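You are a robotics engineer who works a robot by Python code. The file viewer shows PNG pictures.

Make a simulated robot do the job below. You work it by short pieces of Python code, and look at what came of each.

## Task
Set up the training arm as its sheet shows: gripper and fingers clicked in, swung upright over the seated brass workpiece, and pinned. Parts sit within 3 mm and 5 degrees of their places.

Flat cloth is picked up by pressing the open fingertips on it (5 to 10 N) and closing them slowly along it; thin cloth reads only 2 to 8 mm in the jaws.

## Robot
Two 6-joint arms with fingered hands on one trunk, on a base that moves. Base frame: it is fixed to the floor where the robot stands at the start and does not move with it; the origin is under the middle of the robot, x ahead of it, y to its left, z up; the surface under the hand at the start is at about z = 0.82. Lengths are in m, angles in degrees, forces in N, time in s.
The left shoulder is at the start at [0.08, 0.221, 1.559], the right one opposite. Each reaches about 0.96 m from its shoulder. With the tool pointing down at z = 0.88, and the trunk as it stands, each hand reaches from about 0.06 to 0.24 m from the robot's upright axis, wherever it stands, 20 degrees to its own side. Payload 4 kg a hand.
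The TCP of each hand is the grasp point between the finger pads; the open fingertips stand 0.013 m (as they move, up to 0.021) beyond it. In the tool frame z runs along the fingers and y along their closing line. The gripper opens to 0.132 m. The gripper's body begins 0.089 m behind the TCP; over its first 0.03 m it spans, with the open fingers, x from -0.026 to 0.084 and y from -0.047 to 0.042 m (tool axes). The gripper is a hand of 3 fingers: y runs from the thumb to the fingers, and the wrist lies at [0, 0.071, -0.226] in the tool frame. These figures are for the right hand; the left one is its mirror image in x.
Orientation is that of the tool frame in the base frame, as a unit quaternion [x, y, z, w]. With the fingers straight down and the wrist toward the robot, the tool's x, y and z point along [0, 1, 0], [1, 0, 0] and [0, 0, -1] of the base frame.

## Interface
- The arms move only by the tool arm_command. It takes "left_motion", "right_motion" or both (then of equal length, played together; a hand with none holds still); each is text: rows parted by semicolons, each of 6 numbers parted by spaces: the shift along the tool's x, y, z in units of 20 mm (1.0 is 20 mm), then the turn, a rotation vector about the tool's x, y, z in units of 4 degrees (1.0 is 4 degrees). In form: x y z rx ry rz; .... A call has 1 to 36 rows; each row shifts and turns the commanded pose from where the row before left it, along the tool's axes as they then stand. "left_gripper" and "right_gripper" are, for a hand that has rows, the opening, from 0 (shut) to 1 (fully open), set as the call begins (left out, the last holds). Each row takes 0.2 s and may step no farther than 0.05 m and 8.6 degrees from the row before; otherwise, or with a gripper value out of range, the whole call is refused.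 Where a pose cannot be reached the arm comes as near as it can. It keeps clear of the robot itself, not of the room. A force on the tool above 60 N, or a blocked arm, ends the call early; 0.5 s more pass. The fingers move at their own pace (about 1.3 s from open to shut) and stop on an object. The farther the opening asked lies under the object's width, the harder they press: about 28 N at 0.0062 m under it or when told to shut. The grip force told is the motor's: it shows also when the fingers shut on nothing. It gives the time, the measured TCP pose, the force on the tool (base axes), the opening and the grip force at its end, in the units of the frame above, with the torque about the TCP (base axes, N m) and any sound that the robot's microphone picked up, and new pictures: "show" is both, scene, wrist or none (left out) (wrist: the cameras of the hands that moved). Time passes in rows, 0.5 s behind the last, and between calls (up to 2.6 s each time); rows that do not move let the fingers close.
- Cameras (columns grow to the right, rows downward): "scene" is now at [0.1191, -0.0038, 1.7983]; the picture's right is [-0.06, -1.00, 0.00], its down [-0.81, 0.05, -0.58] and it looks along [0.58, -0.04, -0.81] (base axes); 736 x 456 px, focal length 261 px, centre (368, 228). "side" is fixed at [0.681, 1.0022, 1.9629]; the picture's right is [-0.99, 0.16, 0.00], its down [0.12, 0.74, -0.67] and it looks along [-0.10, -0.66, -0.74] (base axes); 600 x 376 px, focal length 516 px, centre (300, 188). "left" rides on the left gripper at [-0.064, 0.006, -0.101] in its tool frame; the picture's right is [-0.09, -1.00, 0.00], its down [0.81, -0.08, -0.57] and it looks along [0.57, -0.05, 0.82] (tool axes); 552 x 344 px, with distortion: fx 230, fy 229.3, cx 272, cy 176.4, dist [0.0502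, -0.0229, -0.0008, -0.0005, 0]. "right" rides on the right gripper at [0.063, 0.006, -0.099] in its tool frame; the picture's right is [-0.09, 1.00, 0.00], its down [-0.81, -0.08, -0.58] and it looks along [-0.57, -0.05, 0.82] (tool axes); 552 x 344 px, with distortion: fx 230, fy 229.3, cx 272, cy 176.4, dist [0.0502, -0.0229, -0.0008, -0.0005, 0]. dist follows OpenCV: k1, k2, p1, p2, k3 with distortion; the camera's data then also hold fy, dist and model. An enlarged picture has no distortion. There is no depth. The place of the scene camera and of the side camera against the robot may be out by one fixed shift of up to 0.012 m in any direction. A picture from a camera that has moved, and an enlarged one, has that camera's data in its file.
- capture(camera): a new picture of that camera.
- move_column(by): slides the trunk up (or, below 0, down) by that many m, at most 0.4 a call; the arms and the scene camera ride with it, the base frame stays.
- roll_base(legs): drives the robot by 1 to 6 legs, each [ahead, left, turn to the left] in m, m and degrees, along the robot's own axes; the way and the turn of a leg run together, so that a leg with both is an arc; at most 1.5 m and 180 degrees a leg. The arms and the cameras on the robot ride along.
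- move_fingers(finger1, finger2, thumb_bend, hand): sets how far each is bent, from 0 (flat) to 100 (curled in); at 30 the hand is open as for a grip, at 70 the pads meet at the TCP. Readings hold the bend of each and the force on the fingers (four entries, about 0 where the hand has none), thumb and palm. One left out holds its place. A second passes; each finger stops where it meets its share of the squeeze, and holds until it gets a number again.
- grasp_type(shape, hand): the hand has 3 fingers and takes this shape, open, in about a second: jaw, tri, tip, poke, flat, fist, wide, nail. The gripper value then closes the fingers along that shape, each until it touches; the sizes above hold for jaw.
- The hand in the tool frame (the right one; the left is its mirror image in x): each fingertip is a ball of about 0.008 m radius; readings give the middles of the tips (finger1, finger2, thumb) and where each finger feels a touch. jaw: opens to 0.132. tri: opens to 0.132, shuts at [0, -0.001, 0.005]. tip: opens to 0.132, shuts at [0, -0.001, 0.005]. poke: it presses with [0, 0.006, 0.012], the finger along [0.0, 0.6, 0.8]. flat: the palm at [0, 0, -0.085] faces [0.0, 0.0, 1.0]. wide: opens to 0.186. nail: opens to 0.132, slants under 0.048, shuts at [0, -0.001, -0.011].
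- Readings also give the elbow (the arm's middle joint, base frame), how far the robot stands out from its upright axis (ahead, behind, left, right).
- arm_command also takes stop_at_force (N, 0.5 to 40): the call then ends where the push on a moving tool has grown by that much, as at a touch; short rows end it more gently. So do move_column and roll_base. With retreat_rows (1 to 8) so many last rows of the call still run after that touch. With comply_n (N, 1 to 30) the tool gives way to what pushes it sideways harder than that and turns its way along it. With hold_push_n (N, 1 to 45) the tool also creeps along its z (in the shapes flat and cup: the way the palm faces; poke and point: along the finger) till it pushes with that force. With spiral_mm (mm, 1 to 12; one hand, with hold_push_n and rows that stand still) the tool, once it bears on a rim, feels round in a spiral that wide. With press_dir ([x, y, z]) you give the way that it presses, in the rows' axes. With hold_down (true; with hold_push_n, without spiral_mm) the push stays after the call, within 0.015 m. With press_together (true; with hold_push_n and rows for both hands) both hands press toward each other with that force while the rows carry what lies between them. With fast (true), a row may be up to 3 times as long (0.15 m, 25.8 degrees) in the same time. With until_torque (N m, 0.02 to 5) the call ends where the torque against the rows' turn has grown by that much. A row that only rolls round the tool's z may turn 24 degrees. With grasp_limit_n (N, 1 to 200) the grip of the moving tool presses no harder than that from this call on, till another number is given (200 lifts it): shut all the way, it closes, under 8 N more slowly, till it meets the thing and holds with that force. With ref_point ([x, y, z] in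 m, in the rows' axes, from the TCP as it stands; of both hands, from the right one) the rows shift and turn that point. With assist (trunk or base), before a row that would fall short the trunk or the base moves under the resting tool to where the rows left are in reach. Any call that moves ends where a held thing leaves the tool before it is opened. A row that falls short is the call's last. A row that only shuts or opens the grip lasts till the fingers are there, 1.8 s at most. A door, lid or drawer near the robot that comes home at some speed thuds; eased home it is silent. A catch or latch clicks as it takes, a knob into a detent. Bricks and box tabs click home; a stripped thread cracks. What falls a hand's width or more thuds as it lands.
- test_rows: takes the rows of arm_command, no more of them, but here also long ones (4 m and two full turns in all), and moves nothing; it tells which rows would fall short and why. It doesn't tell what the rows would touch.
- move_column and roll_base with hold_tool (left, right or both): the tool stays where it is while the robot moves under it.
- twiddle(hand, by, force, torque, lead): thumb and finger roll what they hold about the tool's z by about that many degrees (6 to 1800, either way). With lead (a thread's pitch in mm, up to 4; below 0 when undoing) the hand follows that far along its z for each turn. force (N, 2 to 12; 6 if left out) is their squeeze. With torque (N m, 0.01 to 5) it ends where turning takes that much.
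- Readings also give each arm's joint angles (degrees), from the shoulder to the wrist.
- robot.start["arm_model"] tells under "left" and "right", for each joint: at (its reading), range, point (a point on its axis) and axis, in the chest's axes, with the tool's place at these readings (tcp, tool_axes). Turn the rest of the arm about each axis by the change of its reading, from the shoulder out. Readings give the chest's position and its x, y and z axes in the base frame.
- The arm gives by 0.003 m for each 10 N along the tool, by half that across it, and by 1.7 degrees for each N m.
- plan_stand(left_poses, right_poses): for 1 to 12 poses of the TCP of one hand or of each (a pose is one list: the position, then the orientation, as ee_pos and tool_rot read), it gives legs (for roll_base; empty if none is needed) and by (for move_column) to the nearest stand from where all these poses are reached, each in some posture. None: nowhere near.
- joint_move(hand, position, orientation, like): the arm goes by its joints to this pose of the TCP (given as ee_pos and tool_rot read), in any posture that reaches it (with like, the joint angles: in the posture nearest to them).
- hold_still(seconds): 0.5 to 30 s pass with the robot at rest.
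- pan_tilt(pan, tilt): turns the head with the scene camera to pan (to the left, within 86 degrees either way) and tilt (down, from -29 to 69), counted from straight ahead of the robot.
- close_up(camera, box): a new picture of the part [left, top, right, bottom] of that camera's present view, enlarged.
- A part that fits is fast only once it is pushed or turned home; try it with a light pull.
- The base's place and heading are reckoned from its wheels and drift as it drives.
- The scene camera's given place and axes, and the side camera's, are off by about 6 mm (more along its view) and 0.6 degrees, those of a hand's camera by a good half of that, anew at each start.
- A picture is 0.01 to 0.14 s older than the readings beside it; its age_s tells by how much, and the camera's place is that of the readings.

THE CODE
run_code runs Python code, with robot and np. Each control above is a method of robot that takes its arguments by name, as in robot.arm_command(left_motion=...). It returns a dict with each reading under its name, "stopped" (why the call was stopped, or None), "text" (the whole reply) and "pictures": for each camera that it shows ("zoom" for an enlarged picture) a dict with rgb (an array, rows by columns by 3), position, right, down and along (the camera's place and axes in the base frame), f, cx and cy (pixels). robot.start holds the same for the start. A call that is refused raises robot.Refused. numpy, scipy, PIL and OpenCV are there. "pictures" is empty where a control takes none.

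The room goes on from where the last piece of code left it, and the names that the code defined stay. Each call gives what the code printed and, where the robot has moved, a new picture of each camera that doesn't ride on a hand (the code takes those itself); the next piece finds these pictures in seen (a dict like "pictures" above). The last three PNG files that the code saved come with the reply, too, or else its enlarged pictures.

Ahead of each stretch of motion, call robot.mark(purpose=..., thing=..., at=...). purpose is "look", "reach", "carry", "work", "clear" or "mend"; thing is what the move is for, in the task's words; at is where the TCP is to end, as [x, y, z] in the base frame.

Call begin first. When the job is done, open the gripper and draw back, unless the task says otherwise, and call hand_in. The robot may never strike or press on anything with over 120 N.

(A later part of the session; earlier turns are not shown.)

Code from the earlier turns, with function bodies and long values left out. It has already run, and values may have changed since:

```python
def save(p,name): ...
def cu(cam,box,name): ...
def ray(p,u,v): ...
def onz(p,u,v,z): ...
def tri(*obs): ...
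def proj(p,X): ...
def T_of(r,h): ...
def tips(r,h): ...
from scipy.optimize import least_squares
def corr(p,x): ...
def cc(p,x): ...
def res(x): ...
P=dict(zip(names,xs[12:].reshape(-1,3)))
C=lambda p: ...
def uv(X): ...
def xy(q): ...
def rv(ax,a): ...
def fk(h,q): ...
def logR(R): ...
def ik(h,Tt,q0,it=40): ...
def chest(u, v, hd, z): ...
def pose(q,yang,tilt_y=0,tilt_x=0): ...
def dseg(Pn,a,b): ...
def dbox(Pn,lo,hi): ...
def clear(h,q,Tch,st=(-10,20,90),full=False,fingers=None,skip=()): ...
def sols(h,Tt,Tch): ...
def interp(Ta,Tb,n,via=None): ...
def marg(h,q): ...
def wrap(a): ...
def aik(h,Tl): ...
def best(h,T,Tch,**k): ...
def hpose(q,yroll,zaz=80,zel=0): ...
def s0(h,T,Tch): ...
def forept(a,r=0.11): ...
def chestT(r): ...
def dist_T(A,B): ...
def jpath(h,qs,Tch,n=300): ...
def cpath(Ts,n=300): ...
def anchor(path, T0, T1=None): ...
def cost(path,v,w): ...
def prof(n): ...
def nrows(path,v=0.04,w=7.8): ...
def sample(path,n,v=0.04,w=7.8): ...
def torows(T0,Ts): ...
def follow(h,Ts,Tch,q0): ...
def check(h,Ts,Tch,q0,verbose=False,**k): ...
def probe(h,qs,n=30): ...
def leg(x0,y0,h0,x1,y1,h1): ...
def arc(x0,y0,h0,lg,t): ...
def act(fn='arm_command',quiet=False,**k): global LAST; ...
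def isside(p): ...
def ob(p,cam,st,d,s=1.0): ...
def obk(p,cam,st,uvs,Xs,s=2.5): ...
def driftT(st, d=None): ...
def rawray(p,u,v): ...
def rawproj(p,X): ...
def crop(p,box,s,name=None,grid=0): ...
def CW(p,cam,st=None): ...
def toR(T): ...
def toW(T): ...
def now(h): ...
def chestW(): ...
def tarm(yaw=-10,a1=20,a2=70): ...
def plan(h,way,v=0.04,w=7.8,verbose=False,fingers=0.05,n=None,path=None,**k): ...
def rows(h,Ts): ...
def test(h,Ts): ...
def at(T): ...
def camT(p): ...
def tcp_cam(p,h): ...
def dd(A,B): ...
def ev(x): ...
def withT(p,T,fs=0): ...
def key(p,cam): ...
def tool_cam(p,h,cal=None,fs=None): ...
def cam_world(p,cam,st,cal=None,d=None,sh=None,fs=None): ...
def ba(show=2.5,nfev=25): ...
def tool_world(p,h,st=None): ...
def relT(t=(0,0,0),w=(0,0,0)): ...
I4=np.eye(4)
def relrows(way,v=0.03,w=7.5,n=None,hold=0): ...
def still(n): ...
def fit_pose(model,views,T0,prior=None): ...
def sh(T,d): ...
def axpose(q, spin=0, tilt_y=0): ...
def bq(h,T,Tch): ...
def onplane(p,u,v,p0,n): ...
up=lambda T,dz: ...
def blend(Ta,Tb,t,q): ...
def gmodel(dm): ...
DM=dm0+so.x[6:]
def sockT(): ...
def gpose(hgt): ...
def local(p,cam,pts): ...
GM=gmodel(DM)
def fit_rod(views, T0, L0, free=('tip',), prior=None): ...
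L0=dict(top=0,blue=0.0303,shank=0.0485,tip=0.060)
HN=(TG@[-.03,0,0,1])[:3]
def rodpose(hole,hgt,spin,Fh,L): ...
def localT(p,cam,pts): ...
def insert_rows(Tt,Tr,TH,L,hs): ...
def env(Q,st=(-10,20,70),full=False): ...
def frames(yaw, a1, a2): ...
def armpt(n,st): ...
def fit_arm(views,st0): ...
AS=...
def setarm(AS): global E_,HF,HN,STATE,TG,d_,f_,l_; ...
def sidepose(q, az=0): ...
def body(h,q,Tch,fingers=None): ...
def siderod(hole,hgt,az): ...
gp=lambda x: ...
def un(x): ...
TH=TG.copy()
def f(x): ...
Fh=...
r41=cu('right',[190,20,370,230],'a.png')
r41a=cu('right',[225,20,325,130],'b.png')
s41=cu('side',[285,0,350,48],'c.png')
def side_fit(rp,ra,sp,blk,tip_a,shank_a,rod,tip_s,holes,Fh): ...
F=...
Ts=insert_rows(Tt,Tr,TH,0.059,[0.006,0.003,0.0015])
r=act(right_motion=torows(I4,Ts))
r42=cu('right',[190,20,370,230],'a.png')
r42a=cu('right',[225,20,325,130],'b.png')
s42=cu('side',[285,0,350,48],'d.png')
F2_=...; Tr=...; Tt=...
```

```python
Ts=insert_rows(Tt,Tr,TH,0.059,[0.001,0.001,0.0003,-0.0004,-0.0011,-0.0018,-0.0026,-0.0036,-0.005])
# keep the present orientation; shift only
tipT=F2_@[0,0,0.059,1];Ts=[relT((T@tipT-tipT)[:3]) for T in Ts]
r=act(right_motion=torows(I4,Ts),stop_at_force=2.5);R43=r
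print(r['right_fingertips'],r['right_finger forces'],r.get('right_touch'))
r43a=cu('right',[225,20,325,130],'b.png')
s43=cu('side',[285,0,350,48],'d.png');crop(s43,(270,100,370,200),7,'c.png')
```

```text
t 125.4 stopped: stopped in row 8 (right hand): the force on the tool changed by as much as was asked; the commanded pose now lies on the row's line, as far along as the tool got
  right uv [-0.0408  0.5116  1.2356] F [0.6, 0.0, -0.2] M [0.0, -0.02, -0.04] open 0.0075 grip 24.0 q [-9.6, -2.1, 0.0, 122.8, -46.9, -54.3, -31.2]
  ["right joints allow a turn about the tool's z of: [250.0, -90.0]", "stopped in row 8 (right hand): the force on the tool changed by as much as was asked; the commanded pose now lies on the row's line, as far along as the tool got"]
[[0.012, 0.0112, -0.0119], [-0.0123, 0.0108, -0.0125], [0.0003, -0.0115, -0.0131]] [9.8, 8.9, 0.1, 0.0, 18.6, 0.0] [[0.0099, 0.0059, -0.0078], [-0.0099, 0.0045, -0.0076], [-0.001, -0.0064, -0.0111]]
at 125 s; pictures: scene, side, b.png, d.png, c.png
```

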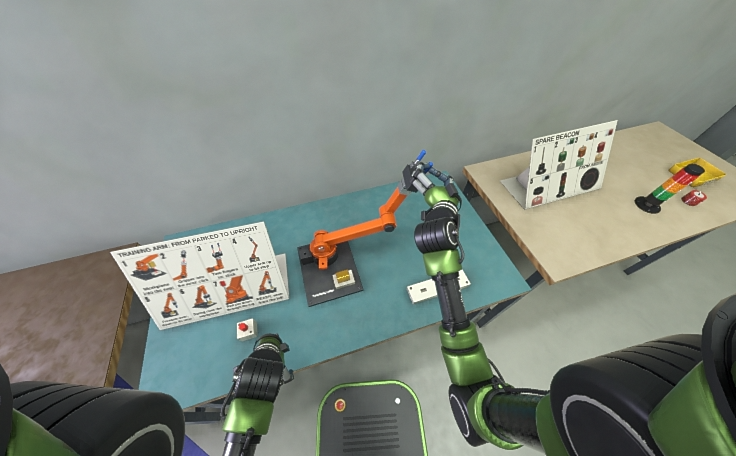

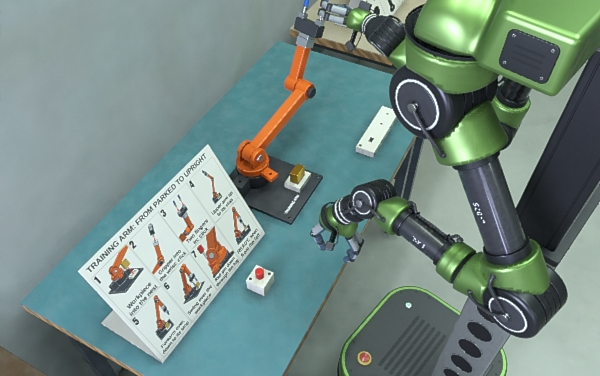

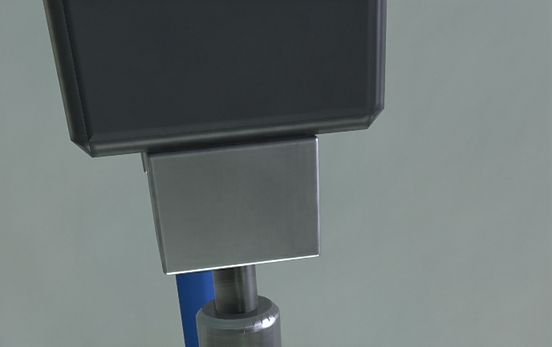

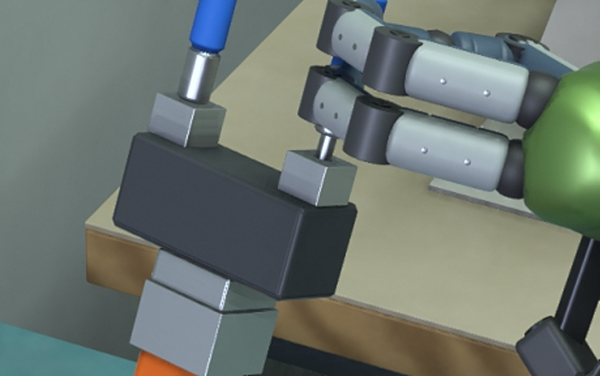

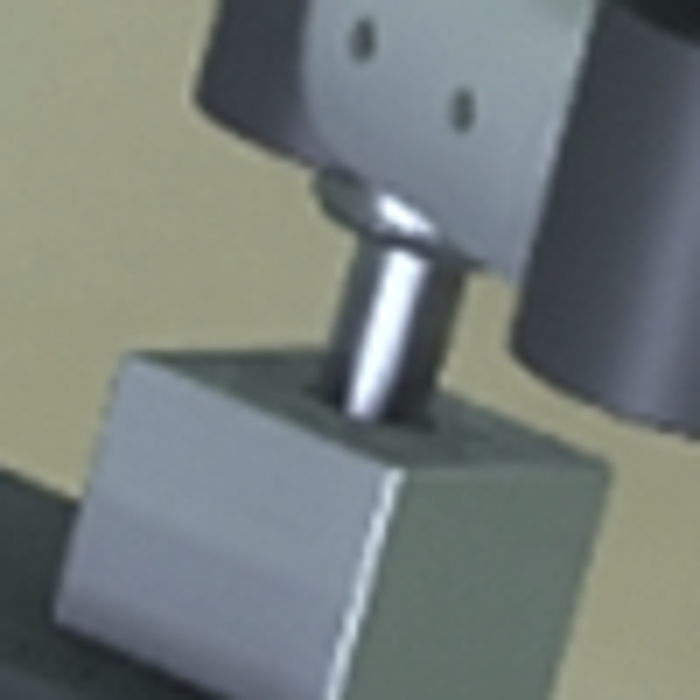

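```python
Rt=Tt[:3,:3].T@TH[:3,:3]   # hole axes in the tool frame
lat=Rt@[0,-0.0004,0]
Ts=[relT(lat+Rt[:,2]*d) for d in (0.0007,0.0015,0.0025,0.0035,0.0045,0.0055)]
r=act(right_motion=torows(I4,Ts),stop_at_force=4);R44=r
print(r['right_fingertips'],r['right_finger forces'],r.get('right_touch'))
r44a=cu('right',[225,20,325,130],'b.png')
s44=cu('side',[285,0,350,48],'d.png');crop(s44,(270,100,370,200),7,'c.png')
```

```text
t 127.4 stopped: None
  right uv [-0.0422  0.5136  1.231 ] F [0.8, 0.1, 1.2] M [0.0, -0.01, -0.01] open 0.008 grip 24.2 q [-9.8, -2.2, 0.0, 122.0, -47.6, -53.8, -30.2]
  ["right joints allow a turn about the tool's z of: [240.0, -90.0]"]
[[0.012, 0.0112, -0.0119], [-0.0123, 0.0108, -0.0125], [0.0002, -0.0114, -0.0137]] [11.2, 8.7, 0.1, 0.0, 19.3, 0.1] [[0.0105, 0.0059, -0.0089], [-0.011, 0.0046, -0.0089], [0.0, -0.0059, -0.0112]]
at 127 s; pictures: scene, side, b.png, d.png, c.png
```

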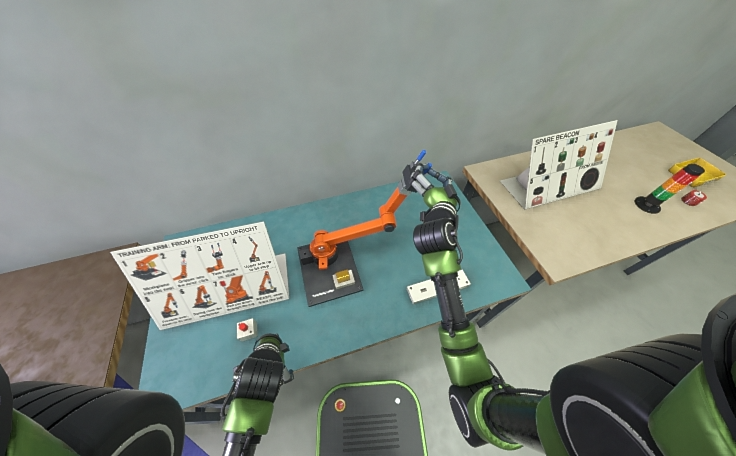

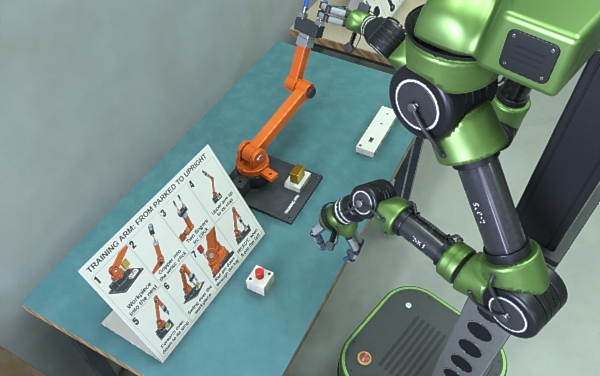

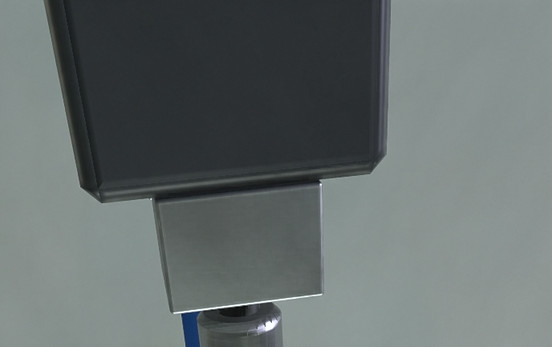

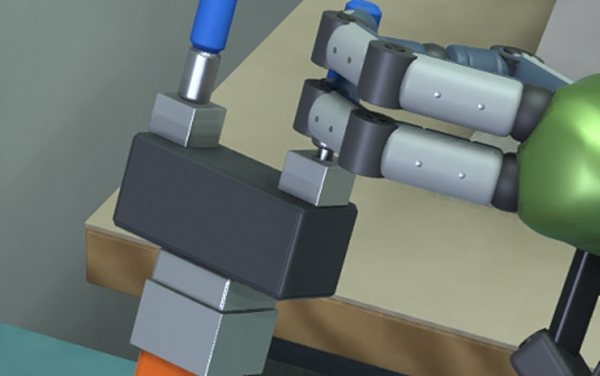

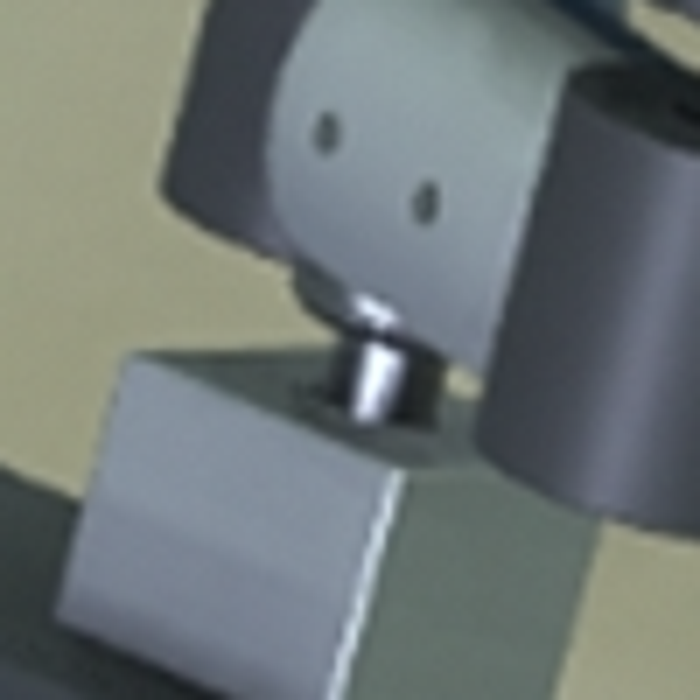

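```python
Ts=[relT(Rt[:,2]*d) for d in (0.0015,0.003,0.0045,0.006,0.007,0.008)]
robot.mark(purpose='work',thing='first finger in: click',at=at(now('right')@Ts[2]))
r=act(right_motion=torows(I4,Ts),stop_at_force=12);R45=r
print(r['right_fingertips'],r['right_finger forces'],r.get('right_touch'))
r45a=cu('right',[225,40,325,150],'b.png')
s45=cu('side',[285,0,350,48],'d.png');crop(s45,(270,100,370,200),7,'c.png')
```

```text
t 128.9 stopped: None
  right uv [-0.0453  0.5127  1.2273] F [-1.1, -3.6, 8.9] M [0.04, 0.02, 0.02] open 0.008 grip 24.3 q [-10.2, -2.5, 0.0, 121.4, -48.6, -53.2, -28.9]
  ["right joints allow a turn about the tool's z of: [240.0, -90.0]", 'heard: snap']
[[0.012, 0.0112, -0.0119], [-0.0125, 0.0109, -0.0113], [0.0002, -0.0114, -0.0137]] [10.6, 8.7, 0.0, 0.1, 17.4, 0.0] [[0.0096, 0.0055, -0.0072], [-0.0089, 0.0047, -0.0087], [-0.0009, -0.0062, -0.0112]]
at 129 s; pictures: scene, side, b.png, d.png, c.png
```

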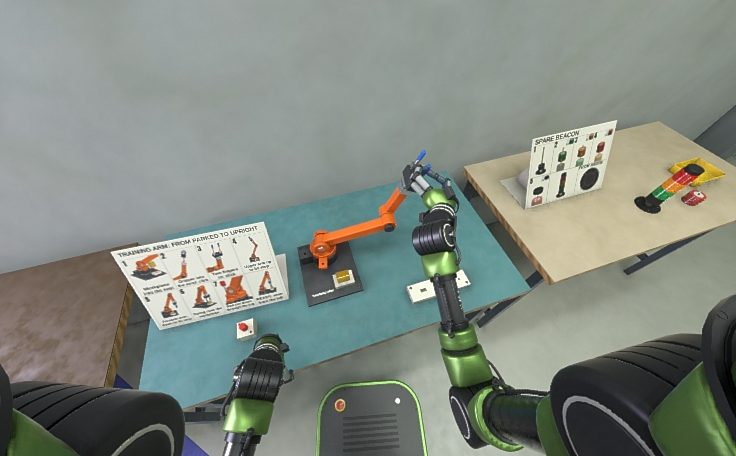

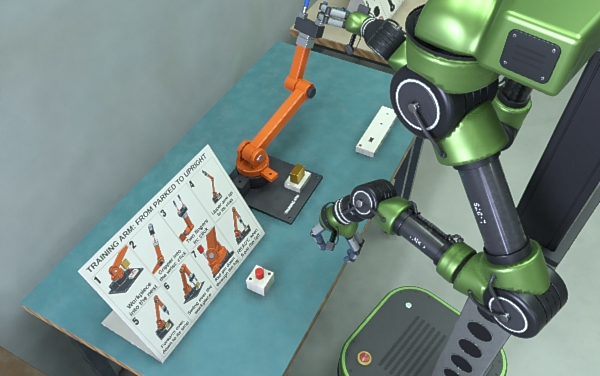

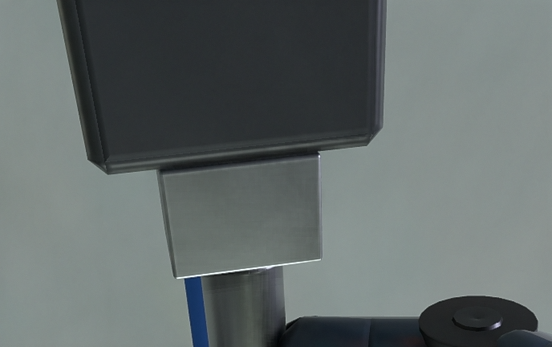

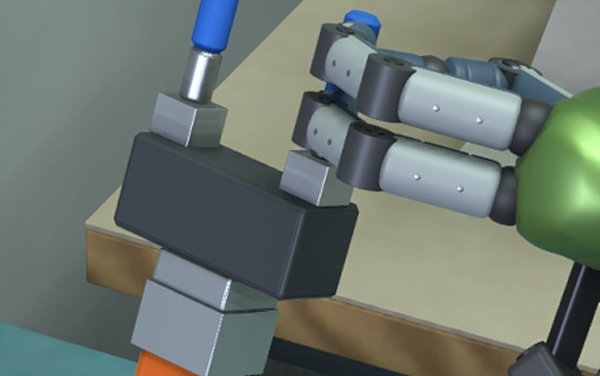

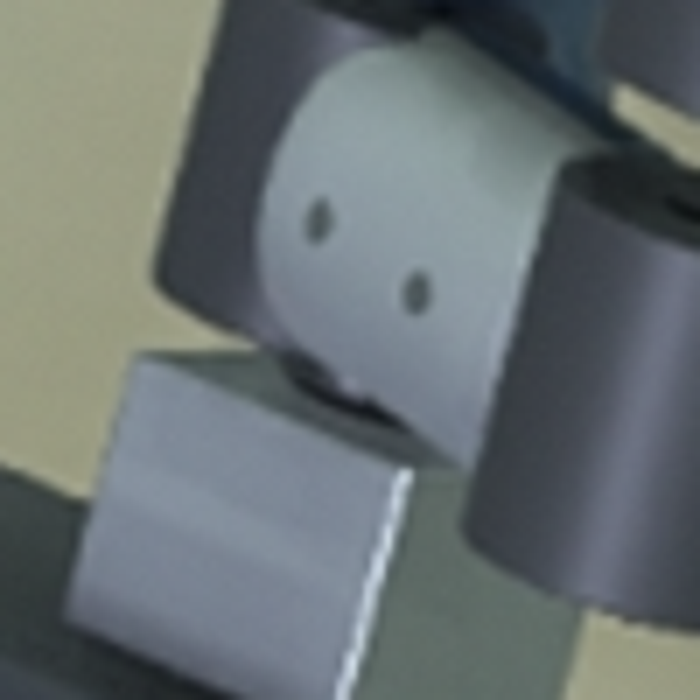

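```python
r=act(right_motion=torows(I4,[relT(-Rt[:,2]*d) for d in (0.003,0.0055,0.0055,0.0055,0.0055)]));R46=r
print(r['right_mean force'],r['right_finger forces'])
if r['right_mean force'][2]<-1.5:
    robot.mark(purpose='clear',thing='first finger',at=at(sh(now('right'),-now('right')[:3,2]*0.07)))
    r=act('grasp_type',shape='jaw',hand='right');R47=r
    print(r['right_fingertips'],r['right_finger forces'])
    c47=cu('scene',[380,135,460,200],'a.png');s47=cu('side',[285,0,350,48],'b.png');r47=cu('right',[190,20,370,230],'c.png')
```

```text
t 130.0 stopped: None
  right uv [-0.0449  0.5127  1.2275] F [-0.3, 1.8, -1.6] M [-0.03, 0.02, 0.02] open 0.0076 grip 23.7 q [-10.0, -2.5, 0.0, 121.7, -48.1, -53.5, -29.6]
  ["right joints allow a turn about the tool's z of: [240.0, -90.0]"]
[-0.15, 1.46, 0.12] [10.6, 8.8, 0.0, 0.0, 18.8, 0.0]
at 130 s; pictures: scene, side
```

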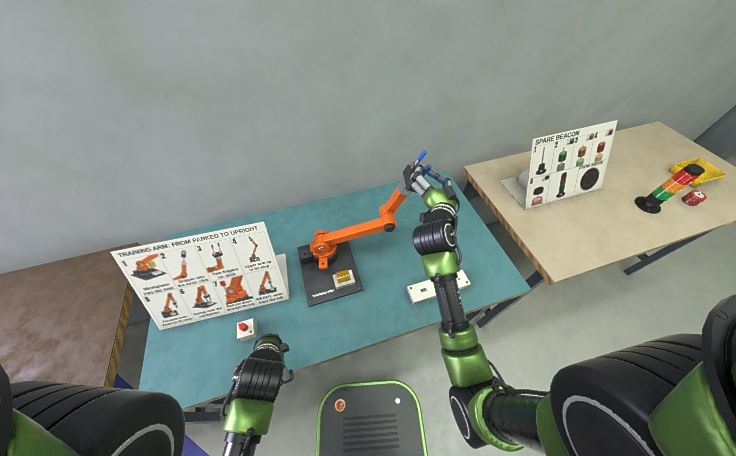

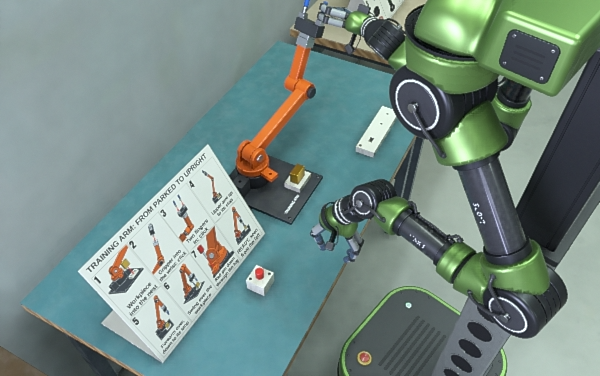

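```python
r=act(right_motion=torows(I4,[relT(-Rt[:,2]*d) for d in (0.002,0.002,0.002,0.002)]));R46=r
print(r['right_mean force'],r['right_finger forces'])
if r['right_mean force'][2]<-1.5:
    robot.mark(purpose='clear',thing='first finger',at=at(sh(now('right'),-now('right')[:3,2]*0.07)))
    r=act('grasp_type',shape='jaw',hand='right');R47=r
    print(r['right_fingertips'],r['right_finger forces'])
    c47=cu('scene',[380,135,460,200],'a.png');s47=cu('side',[285,0,350,48],'b.png');r47=cu('right',[190,20,370,230],'c.png')
```

```text
t 130.9 stopped: None
  right uv [-0.0433  0.5125  1.2283] F [1.3, 2.0, -6.3] M [-0.06, -0.07, -0.02] open 0.0076 grip 23.8 q [-10.0, -2.5, 0.0, 121.9, -48.0, -53.6, -29.7]
  ["right joints allow a turn about the tool's z of: [240.0, -90.0]", 'heard: pop']
[0.51, 2.5, -5.36] [10.6, 8.6, 0.1, 0.1, 19.6, 0.1]
t 131.8 stopped: None
  left uv [-0.5396  0.2041  0.9169] F [-0.2, 0.1, -0.1] M [0.03, 0.0, 0.0] open 0.0478 grip 0.1 q [-8.0, -46.6, 0.0, 134.4, -21.4, -53.0, -145.6]
  right uv [-0.043   0.5132  1.2292] F [-0.6, -0.2, -0.8] M [-0.01, 0.0, 0.0] open 0.1305 grip 0.1 q [-9.9, -2.3, 0.0, 121.9, -47.8, -53.7, -30.0]
[[0.0117, 0.0692, 0.0073], [-0.0122, 0.0709, 0.0057], [0.0, -0.0711, 0.0051]] [0.0, 0.1, 0.0, 0.0, 0.0, 0.0]
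at 132 s; pictures: scene, side, a.png, b.png, c.png
```

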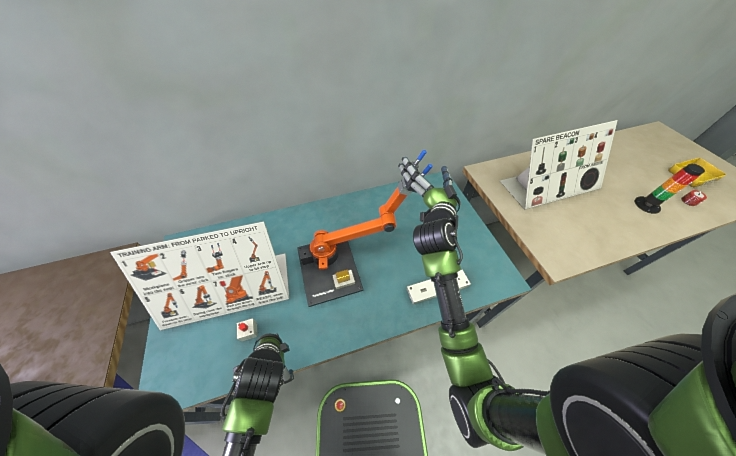

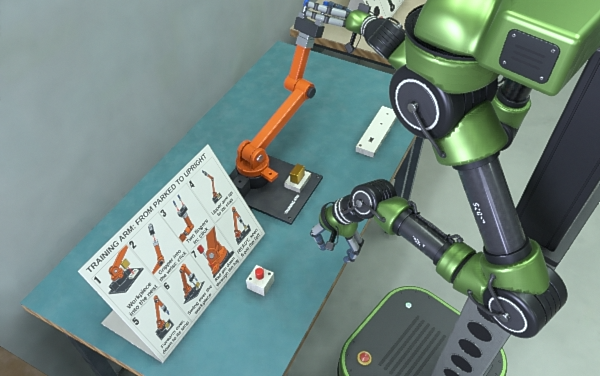

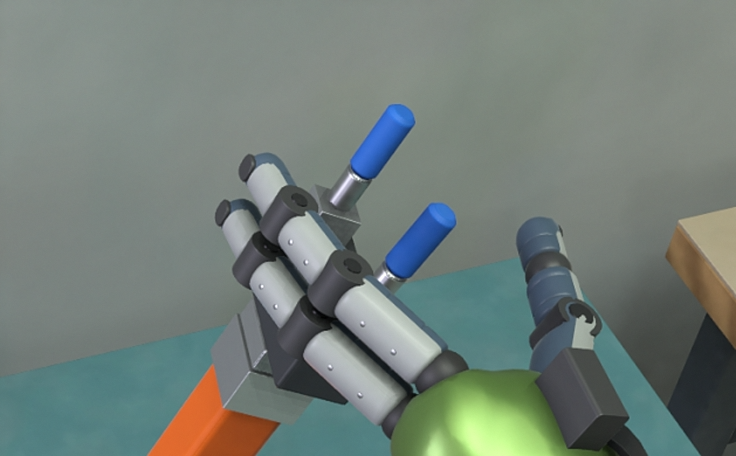

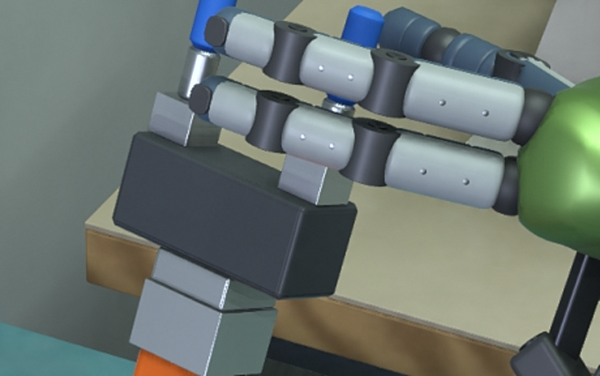

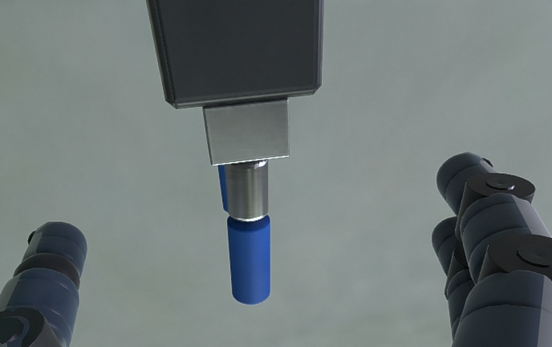

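```python
P['GtN']=armpt('tN',AS)
print('tops predicted',proj(CW(c47,'scene'),P['GtF']),proj(CW(c47,'scene'),P['GtN']),'seen (401,114) (442,213)')
Tt0=tool_world(r47,'right');tc=tool_cam(r47,'right')
def f(x):
    Ti=np.linalg.inv(sh(Tt0,x[:3]));r=[]
    for X,q in ((GM['f3'],(213,164)),(GM['f4'],(290,156)),(np.array(GM['f3'])+[0,0,DM[2]],(203,108)),(np.array(GM['f4'])+[0,0,DM[2]],(288,99))): r+=list((proj(tc,(Ti@np.r_[gp(X),1])[:3])-q)/1.5)
    return np.r_[r,x/0.0015]
so=least_squares(f,np.zeros(3),x_scale=0.01);Tt=sh(Tt0,so.x);Ti=np.linalg.inv(Tt);print(np.round(so.fun,1))
top=(Ti@np.r_[P['GtN'],1])[:3];hole=(Ti@np.r_[HN,1])[:3];print(top,hole,proj(tc,top),'seen (251,294)',proj(tc,top+(hole-top)*0.0303/0.0485),'seen (248,214)')
print('last grip: top',F2_[:3,3],'axis',F2_[:3,2])
```

```text
tops predicted [396.9893 118.1724] [428.4893 218.7196] seen (401,114) (442,213)
[-0.6  1.3  0.1 -0.1  0.4 -0.2  0.5 -0.5 -0.4  1.8  1.9]
[-0.015 -0.001 -0.008] [ 0.0334  0.0006 -0.0081] [258.9518 288.2357] seen (251,294) [251.9054 209.5002] seen (248,214)
last grip: top [-0.0182 -0.0016 -0.0086] axis [ 0.9993  0.0375 -0.0054]
at 132 s; pictures: none, as the robot has not moved
```

```python
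robot.mark(purpose='mend',thing='first finger',at=at(now('right')@relT((0.002,-0.0005,-0.012))))
r=act(right_motion=relrows([relT((0.0022,-0.0004,-0.012))],n=3),right_gripper=0.25)
r48=cu('right',[190,20,370,230],'a.png')
print(r['right_fingertips'],r['right_finger forces'])
```

```text
t 133.1 stopped: None
  right uv [-0.0431  0.5006  1.2262] F [0.3, -0.2, -0.1] M [0.0, -0.03, 0.02] open 0.0556 grip 0.0 q [-9.9, -4.3, 0.0, 123.4, -48.1, -53.4, -29.5]
  ["right joints allow a turn about the tool's z of: [240.0, -90.0]"]
[[0.0113, 0.0354, 0.0046], [-0.0124, 0.037, 0.005], [-0.0004, -0.036, 0.0045]] [0.1, 0.1, 0.0, 0.0, 0.0, 0.1]
at 133 s; pictures: scene, side, a.png
```

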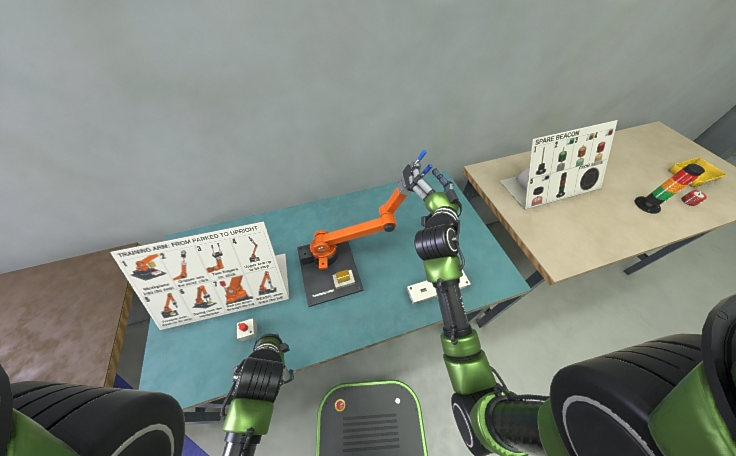

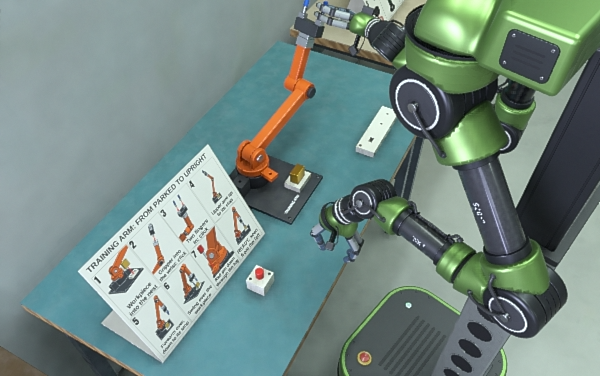

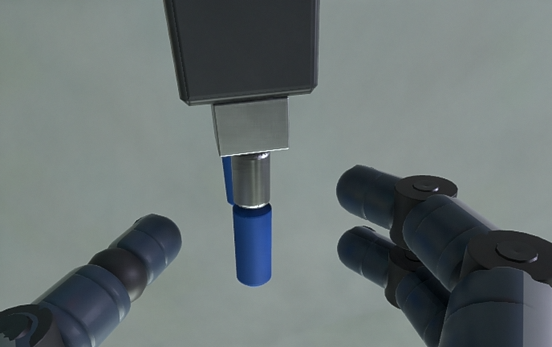

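```python
def block_fit(rp,blk,s=1.5):
    Tt0=tool_world(rp,'right');tc=tool_cam(rp,'right')
    def f(x):
        Ti=np.linalg.inv(sh(Tt0,x[:3]));r=[]
        for X,q in zip((GM['f3'],GM['f4'],np.array(GM['f3'])+[0,0,DM[2]],np.array(GM['f4'])+[0,0,DM[2]]),blk): r+=list((proj(tc,(Ti@np.r_[gp(X),1])[:3])-q)/s)
        return np.r_[r,x/0.002]
    so=least_squares(f,np.zeros(3),x_scale=0.01);print(np.round(so.fun,1));return sh(Tt0,so.x)
Tt=block_fit(r48,[(221,156),(289,148),(212,105),(288,97)]);Ti=np.linalg.inv(Tt)
top=(Ti@np.r_[P['GtN'],1])[:3];hole=(Ti@np.r_[HN,1])[:3];print(top,hole)
assert abs(top[2]-0.004)<0.0025 and abs(top[1])<0.003
r=act(right_motion=still(1),right_gripper=0.0,grasp_limit_n=18);R49=r
print(r['right_fingertips'],r['right_finger forces'],r.get('right_touch'))
r49=cu('right',[190,20,370,230],'a.png');s49=cu('side',[285,0,350,48],'b.png')
```

```text
[-0.7  0.5  0.2  0.   0.8 -0.1  0.1 -0.3  0.4  1.6  1.8]
[-0.0176 -0.0006  0.0047] [0.0309 0.001  0.0047]
t 135.3 stopped: None
  right uv [-0.0428  0.5008  1.2261] F [0.7, -0.3, 0.5] M [-0.02, 0.01, -0.03] open 0.0103 grip 17.7 q [-9.9, -4.3, 0.0, 123.4, -48.1, -53.3, -29.5]
  ["right joints allow a turn about the tool's z of: [240.0, -90.0]"]
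[[0.0117, 0.0123, 0.0047], [-0.012, 0.0114, 0.0046], [0.0003, -0.012, 0.0031]] [8.6, 8.5, 0.1, 0.1, 17.5, 0.0] [[0.0111, 0.0069, 0.0035], [-0.0117, 0.007, 0.0053], [0.0001, -0.0056, 0.0031]]
at 135 s; pictures: scene, side, a.png, b.png
```

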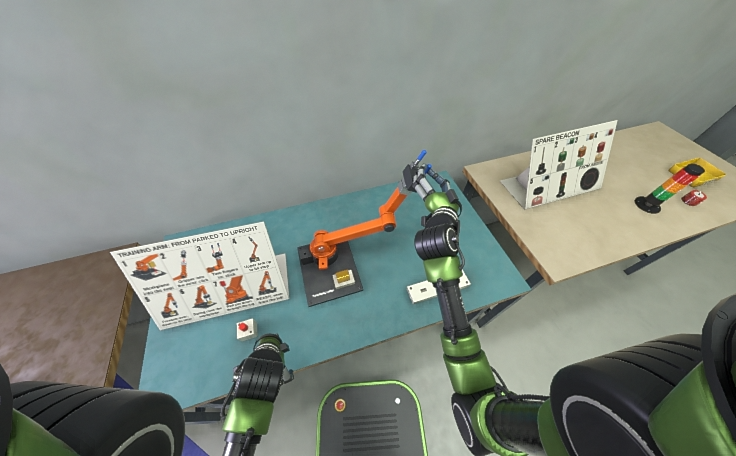

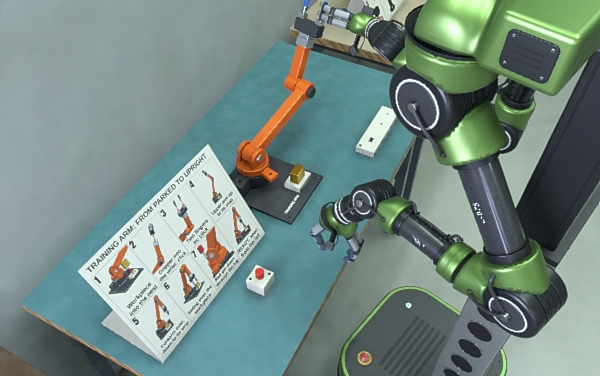

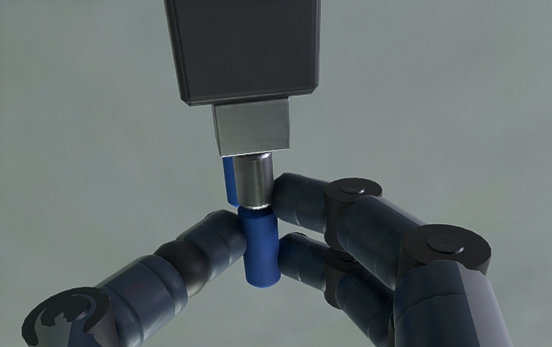

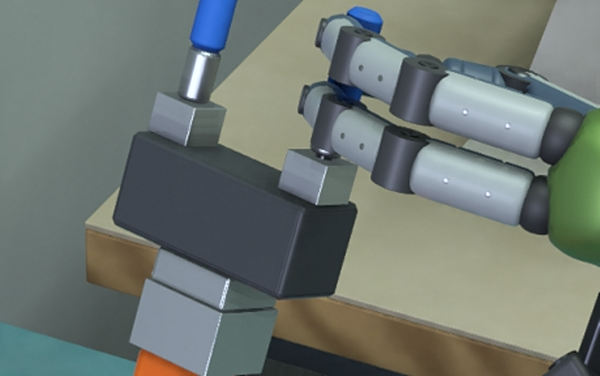

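```python
Rt=Tt[:3,:3].T@TH[:3,:3]
robot.mark(purpose='mend',thing='first finger in: click',at=at(now('right')))
r=act(right_motion=torows(I4,[relT(-Rt[:,2]*d) for d in (0.0007,0.0015,0.0025,0.004,0.006,0.008)]),stop_at_force=4);R50=r
print(r['right_finger forces'])
r50=cu('right',[190,20,370,230],'a.png');s50=cu('side',[285,0,350,48],'b.png')
```

```text
t 137.0 stopped: None
  right uv [-0.0419  0.5001  1.2339] F [-0.6, -0.7, -0.7] M [-0.03, 0.03, 0.01] open 0.0104 grip 17.2 q [-9.5, -3.9, 0.0, 124.4, -47.0, -54.0, -31.1]
  ["right joints allow a turn about the tool's z of: [250.0, -90.0]"]
[8.7, 8.7, 0.0, 0.1, 17.4, 0.1]
at 137 s; pictures: scene, side, a.png, b.png
```

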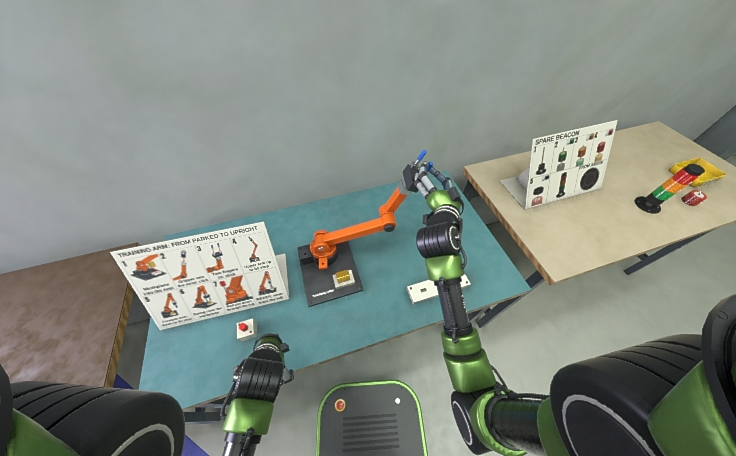

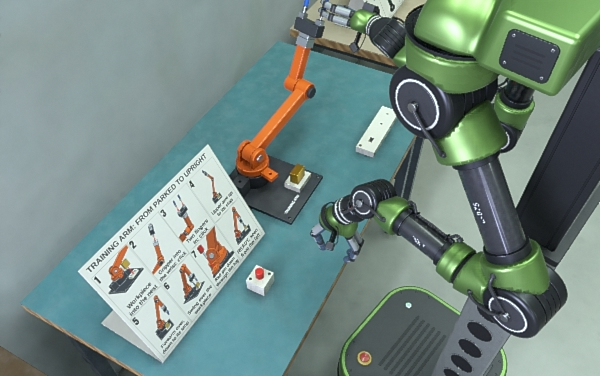

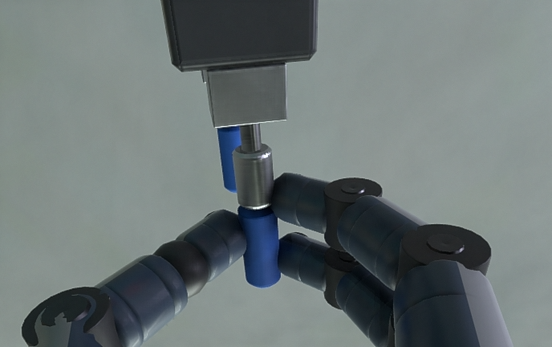

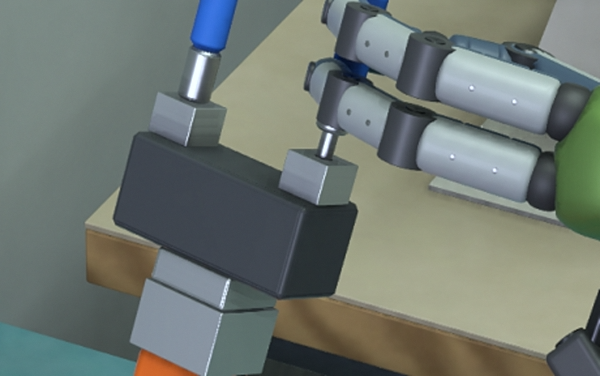

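```python
r=act(right_motion=torows(I4,[relT(Rt[:,2]*d) for d in (0.0015,0.0035,0.0055,0.0075,0.009,0.0105,0.0118,0.0128)]),stop_at_force=13);R51=r
print(r['right_finger forces'],r.get('right_touch'))
r51=cu('right',[190,20,370,230],'a.png');s51=cu('side',[285,0,350,48],'b.png')
```

```text
t 138.9 stopped: None
  right uv [-0.045   0.5005  1.2247] F [-1.3, -3.4, 5.6] M [-0.03, -0.02, -0.03] open 0.0103 grip 17.8 q [-10.1, -4.4, 0.0, 123.0, -48.7, -53.0, -28.6]
  ["right joints allow a turn about the tool's z of: [240.0, -90.0]", 'heard: snap']
[8.0, 8.2, 0.0, 0.0, 16.7, 0.0] [[0.011, 0.0071, 0.0045], [-0.0113, 0.0075, 0.005], [0.0002, -0.0061, 0.0026]]
at 139 s; pictures: scene, side, a.png, b.png
```

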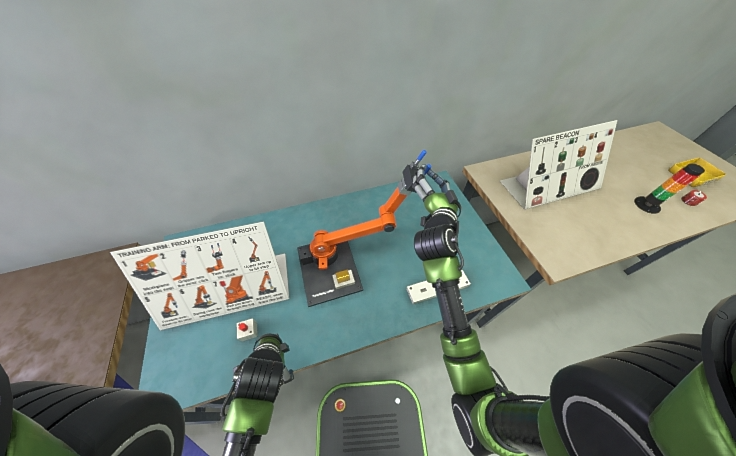

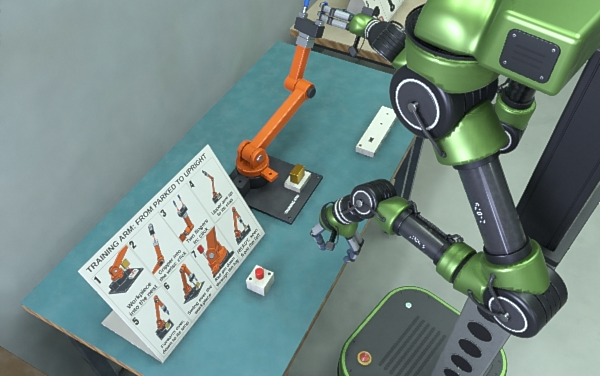

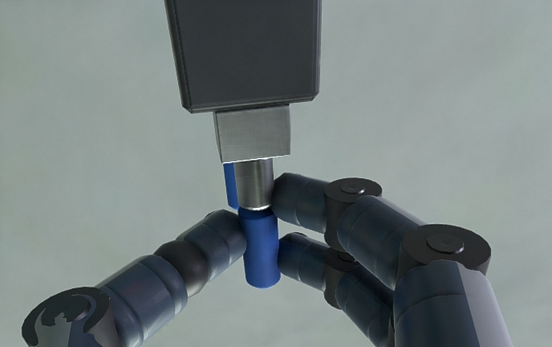

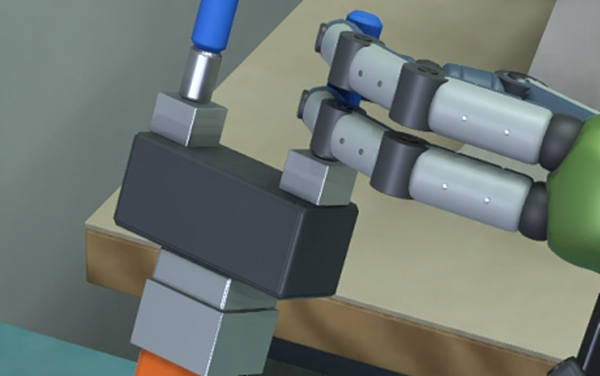

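```python
r=act(right_motion=torows(I4,[relT(-Rt[:,2]*d) for d in (0.0025,0.0042,0.0042,0.0042,0.0042,0.0042)]));R52=r
print(r['right_mean force'],'pull',-np.array(r['right_mean force'])@(toR(TH)[:3,2]*-1),r['right_finger forces'])
r52=cu('right',[190,20,370,230],'a.png')
```

```text
t 140.2 stopped: None
  right uv [-0.0448  0.5004  1.2251] F [-0.3, -1.3, -1.0] M [0.04, -0.02, -0.04] open 0.0093 grip 17.8 q [-9.9, -4.4, 0.0, 123.3, -48.2, -53.3, -29.4]
  ["right joints allow a turn about the tool's z of: [240.0, -90.0]"]
[0.52, -0.86, 0.25] pull -0.30395730595313497 [8.6, 8.0, 0.0, 0.1, 16.7, 0.1]
at 140 s; pictures: scene, side, a.png
```

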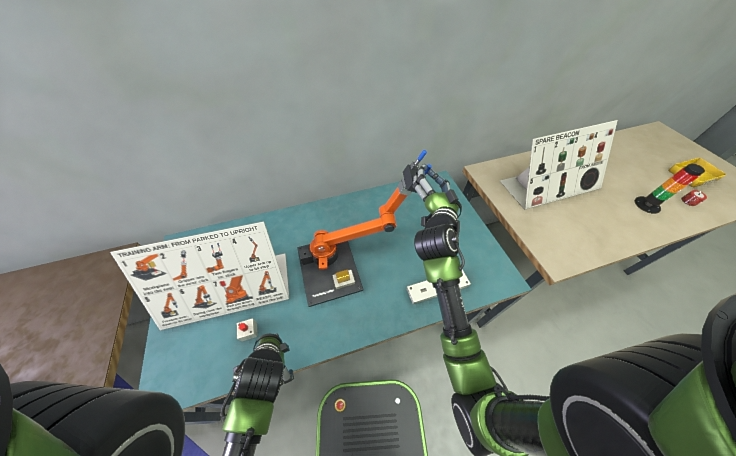

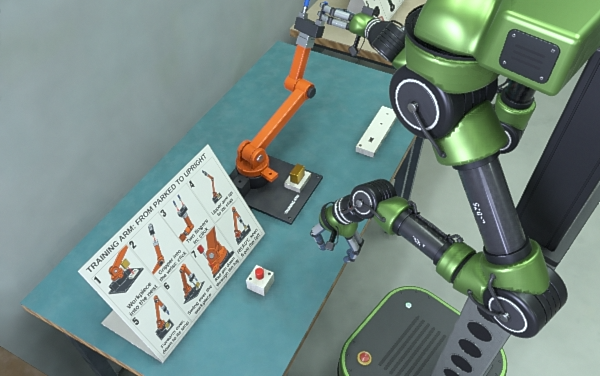

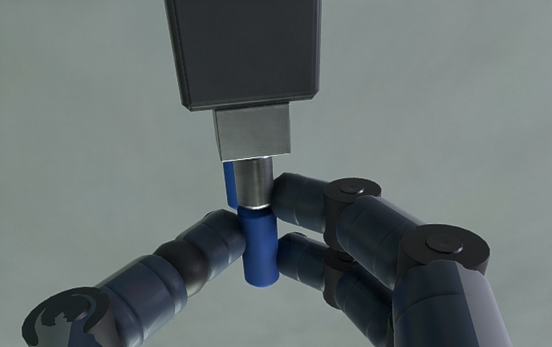

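```python
r=act(right_motion=torows(I4,[relT(-Rt[:,2]*d) for d in (0.001,0.001,0.001,0.001,0.001,0.001)]));R53=r
print(r['right_mean force'],'pull',np.array(r['right_mean force'])@(toR(TH)[:3,2]),r['right_finger forces'])
r53=cu('right',[190,20,370,230],'a.png')
```

```text
t 141.5 stopped: None
  right uv [-0.0434  0.5     1.2247] F [0.1, 0.4, -4.3] M [0.0, 0.05, -0.01] open 0.0092 grip 17.8 q [-10.0, -4.4, 0.0, 123.4, -48.1, -53.4, -29.5]
  ["right joints allow a turn about the tool's z of: [240.0, -90.0]"]
[-0.08, -0.04, -3.94] pull 3.58011046505071 [8.6, 7.8, 0.1, 0.0, 17.8, 0.1]
at 142 s; pictures: scene, side, a.png
```

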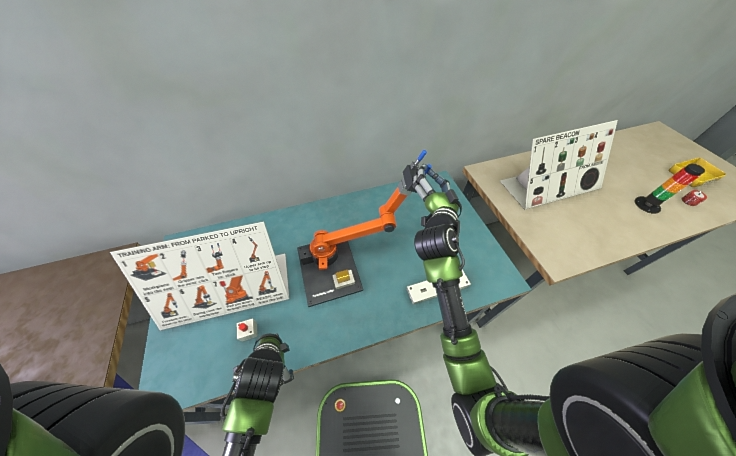

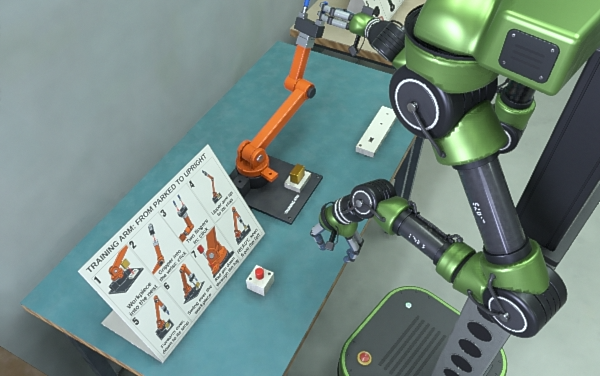

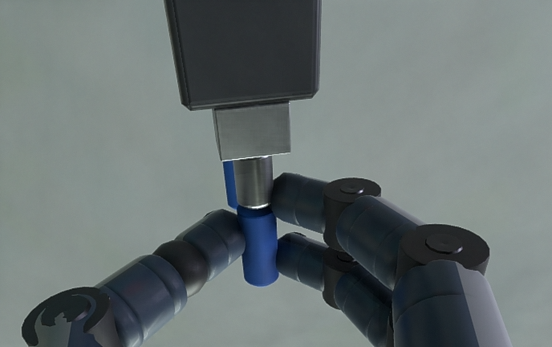

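```python
robot.mark(purpose='clear',thing='first finger',at=at(sh(now('right'),-now('right')[:3,2]*0.06)))
r=act(right_motion=torows(I4,[relT(Rt[:,2]*0.0008)]*3),right_gripper=0.42);R54=r
print(r['right_fingertips'],r['right_finger forces'])
c54=cu('scene',[380,135,460,200],'a.png');s54=cu('side',[285,0,350,48],'b.png');r54=cu('right',[190,20,370,230],'c.png')
print('tops predicted',proj(CW(c54,'scene'),P['GtF']),proj(CW(c54,'scene'),P['GtN']))
```

```text
t 143.7 stopped: None
  right uv [-0.0438  0.4999  1.2252] F [0.4, -0.4, -0.6] M [-0.02, 0.03, -0.04] open 0.0544 grip 0.1 q [-10.0, -4.3, 0.0, 123.3, -48.2, -53.3, -29.4]
  ["right joints allow a turn about the tool's z of: [240.0, -90.0]"]
[[0.0121, 0.0347, 0.0044], [-0.012, 0.0345, 0.0048], [0.0, -0.0356, 0.0043]] [0.0, 0.0, 0.1, 0.1, 0.0, 0.1]
tops predicted [397.0093 117.96  ] [428.508  218.4683]
at 144 s; pictures: scene, side, a.png, b.png, c.png
```

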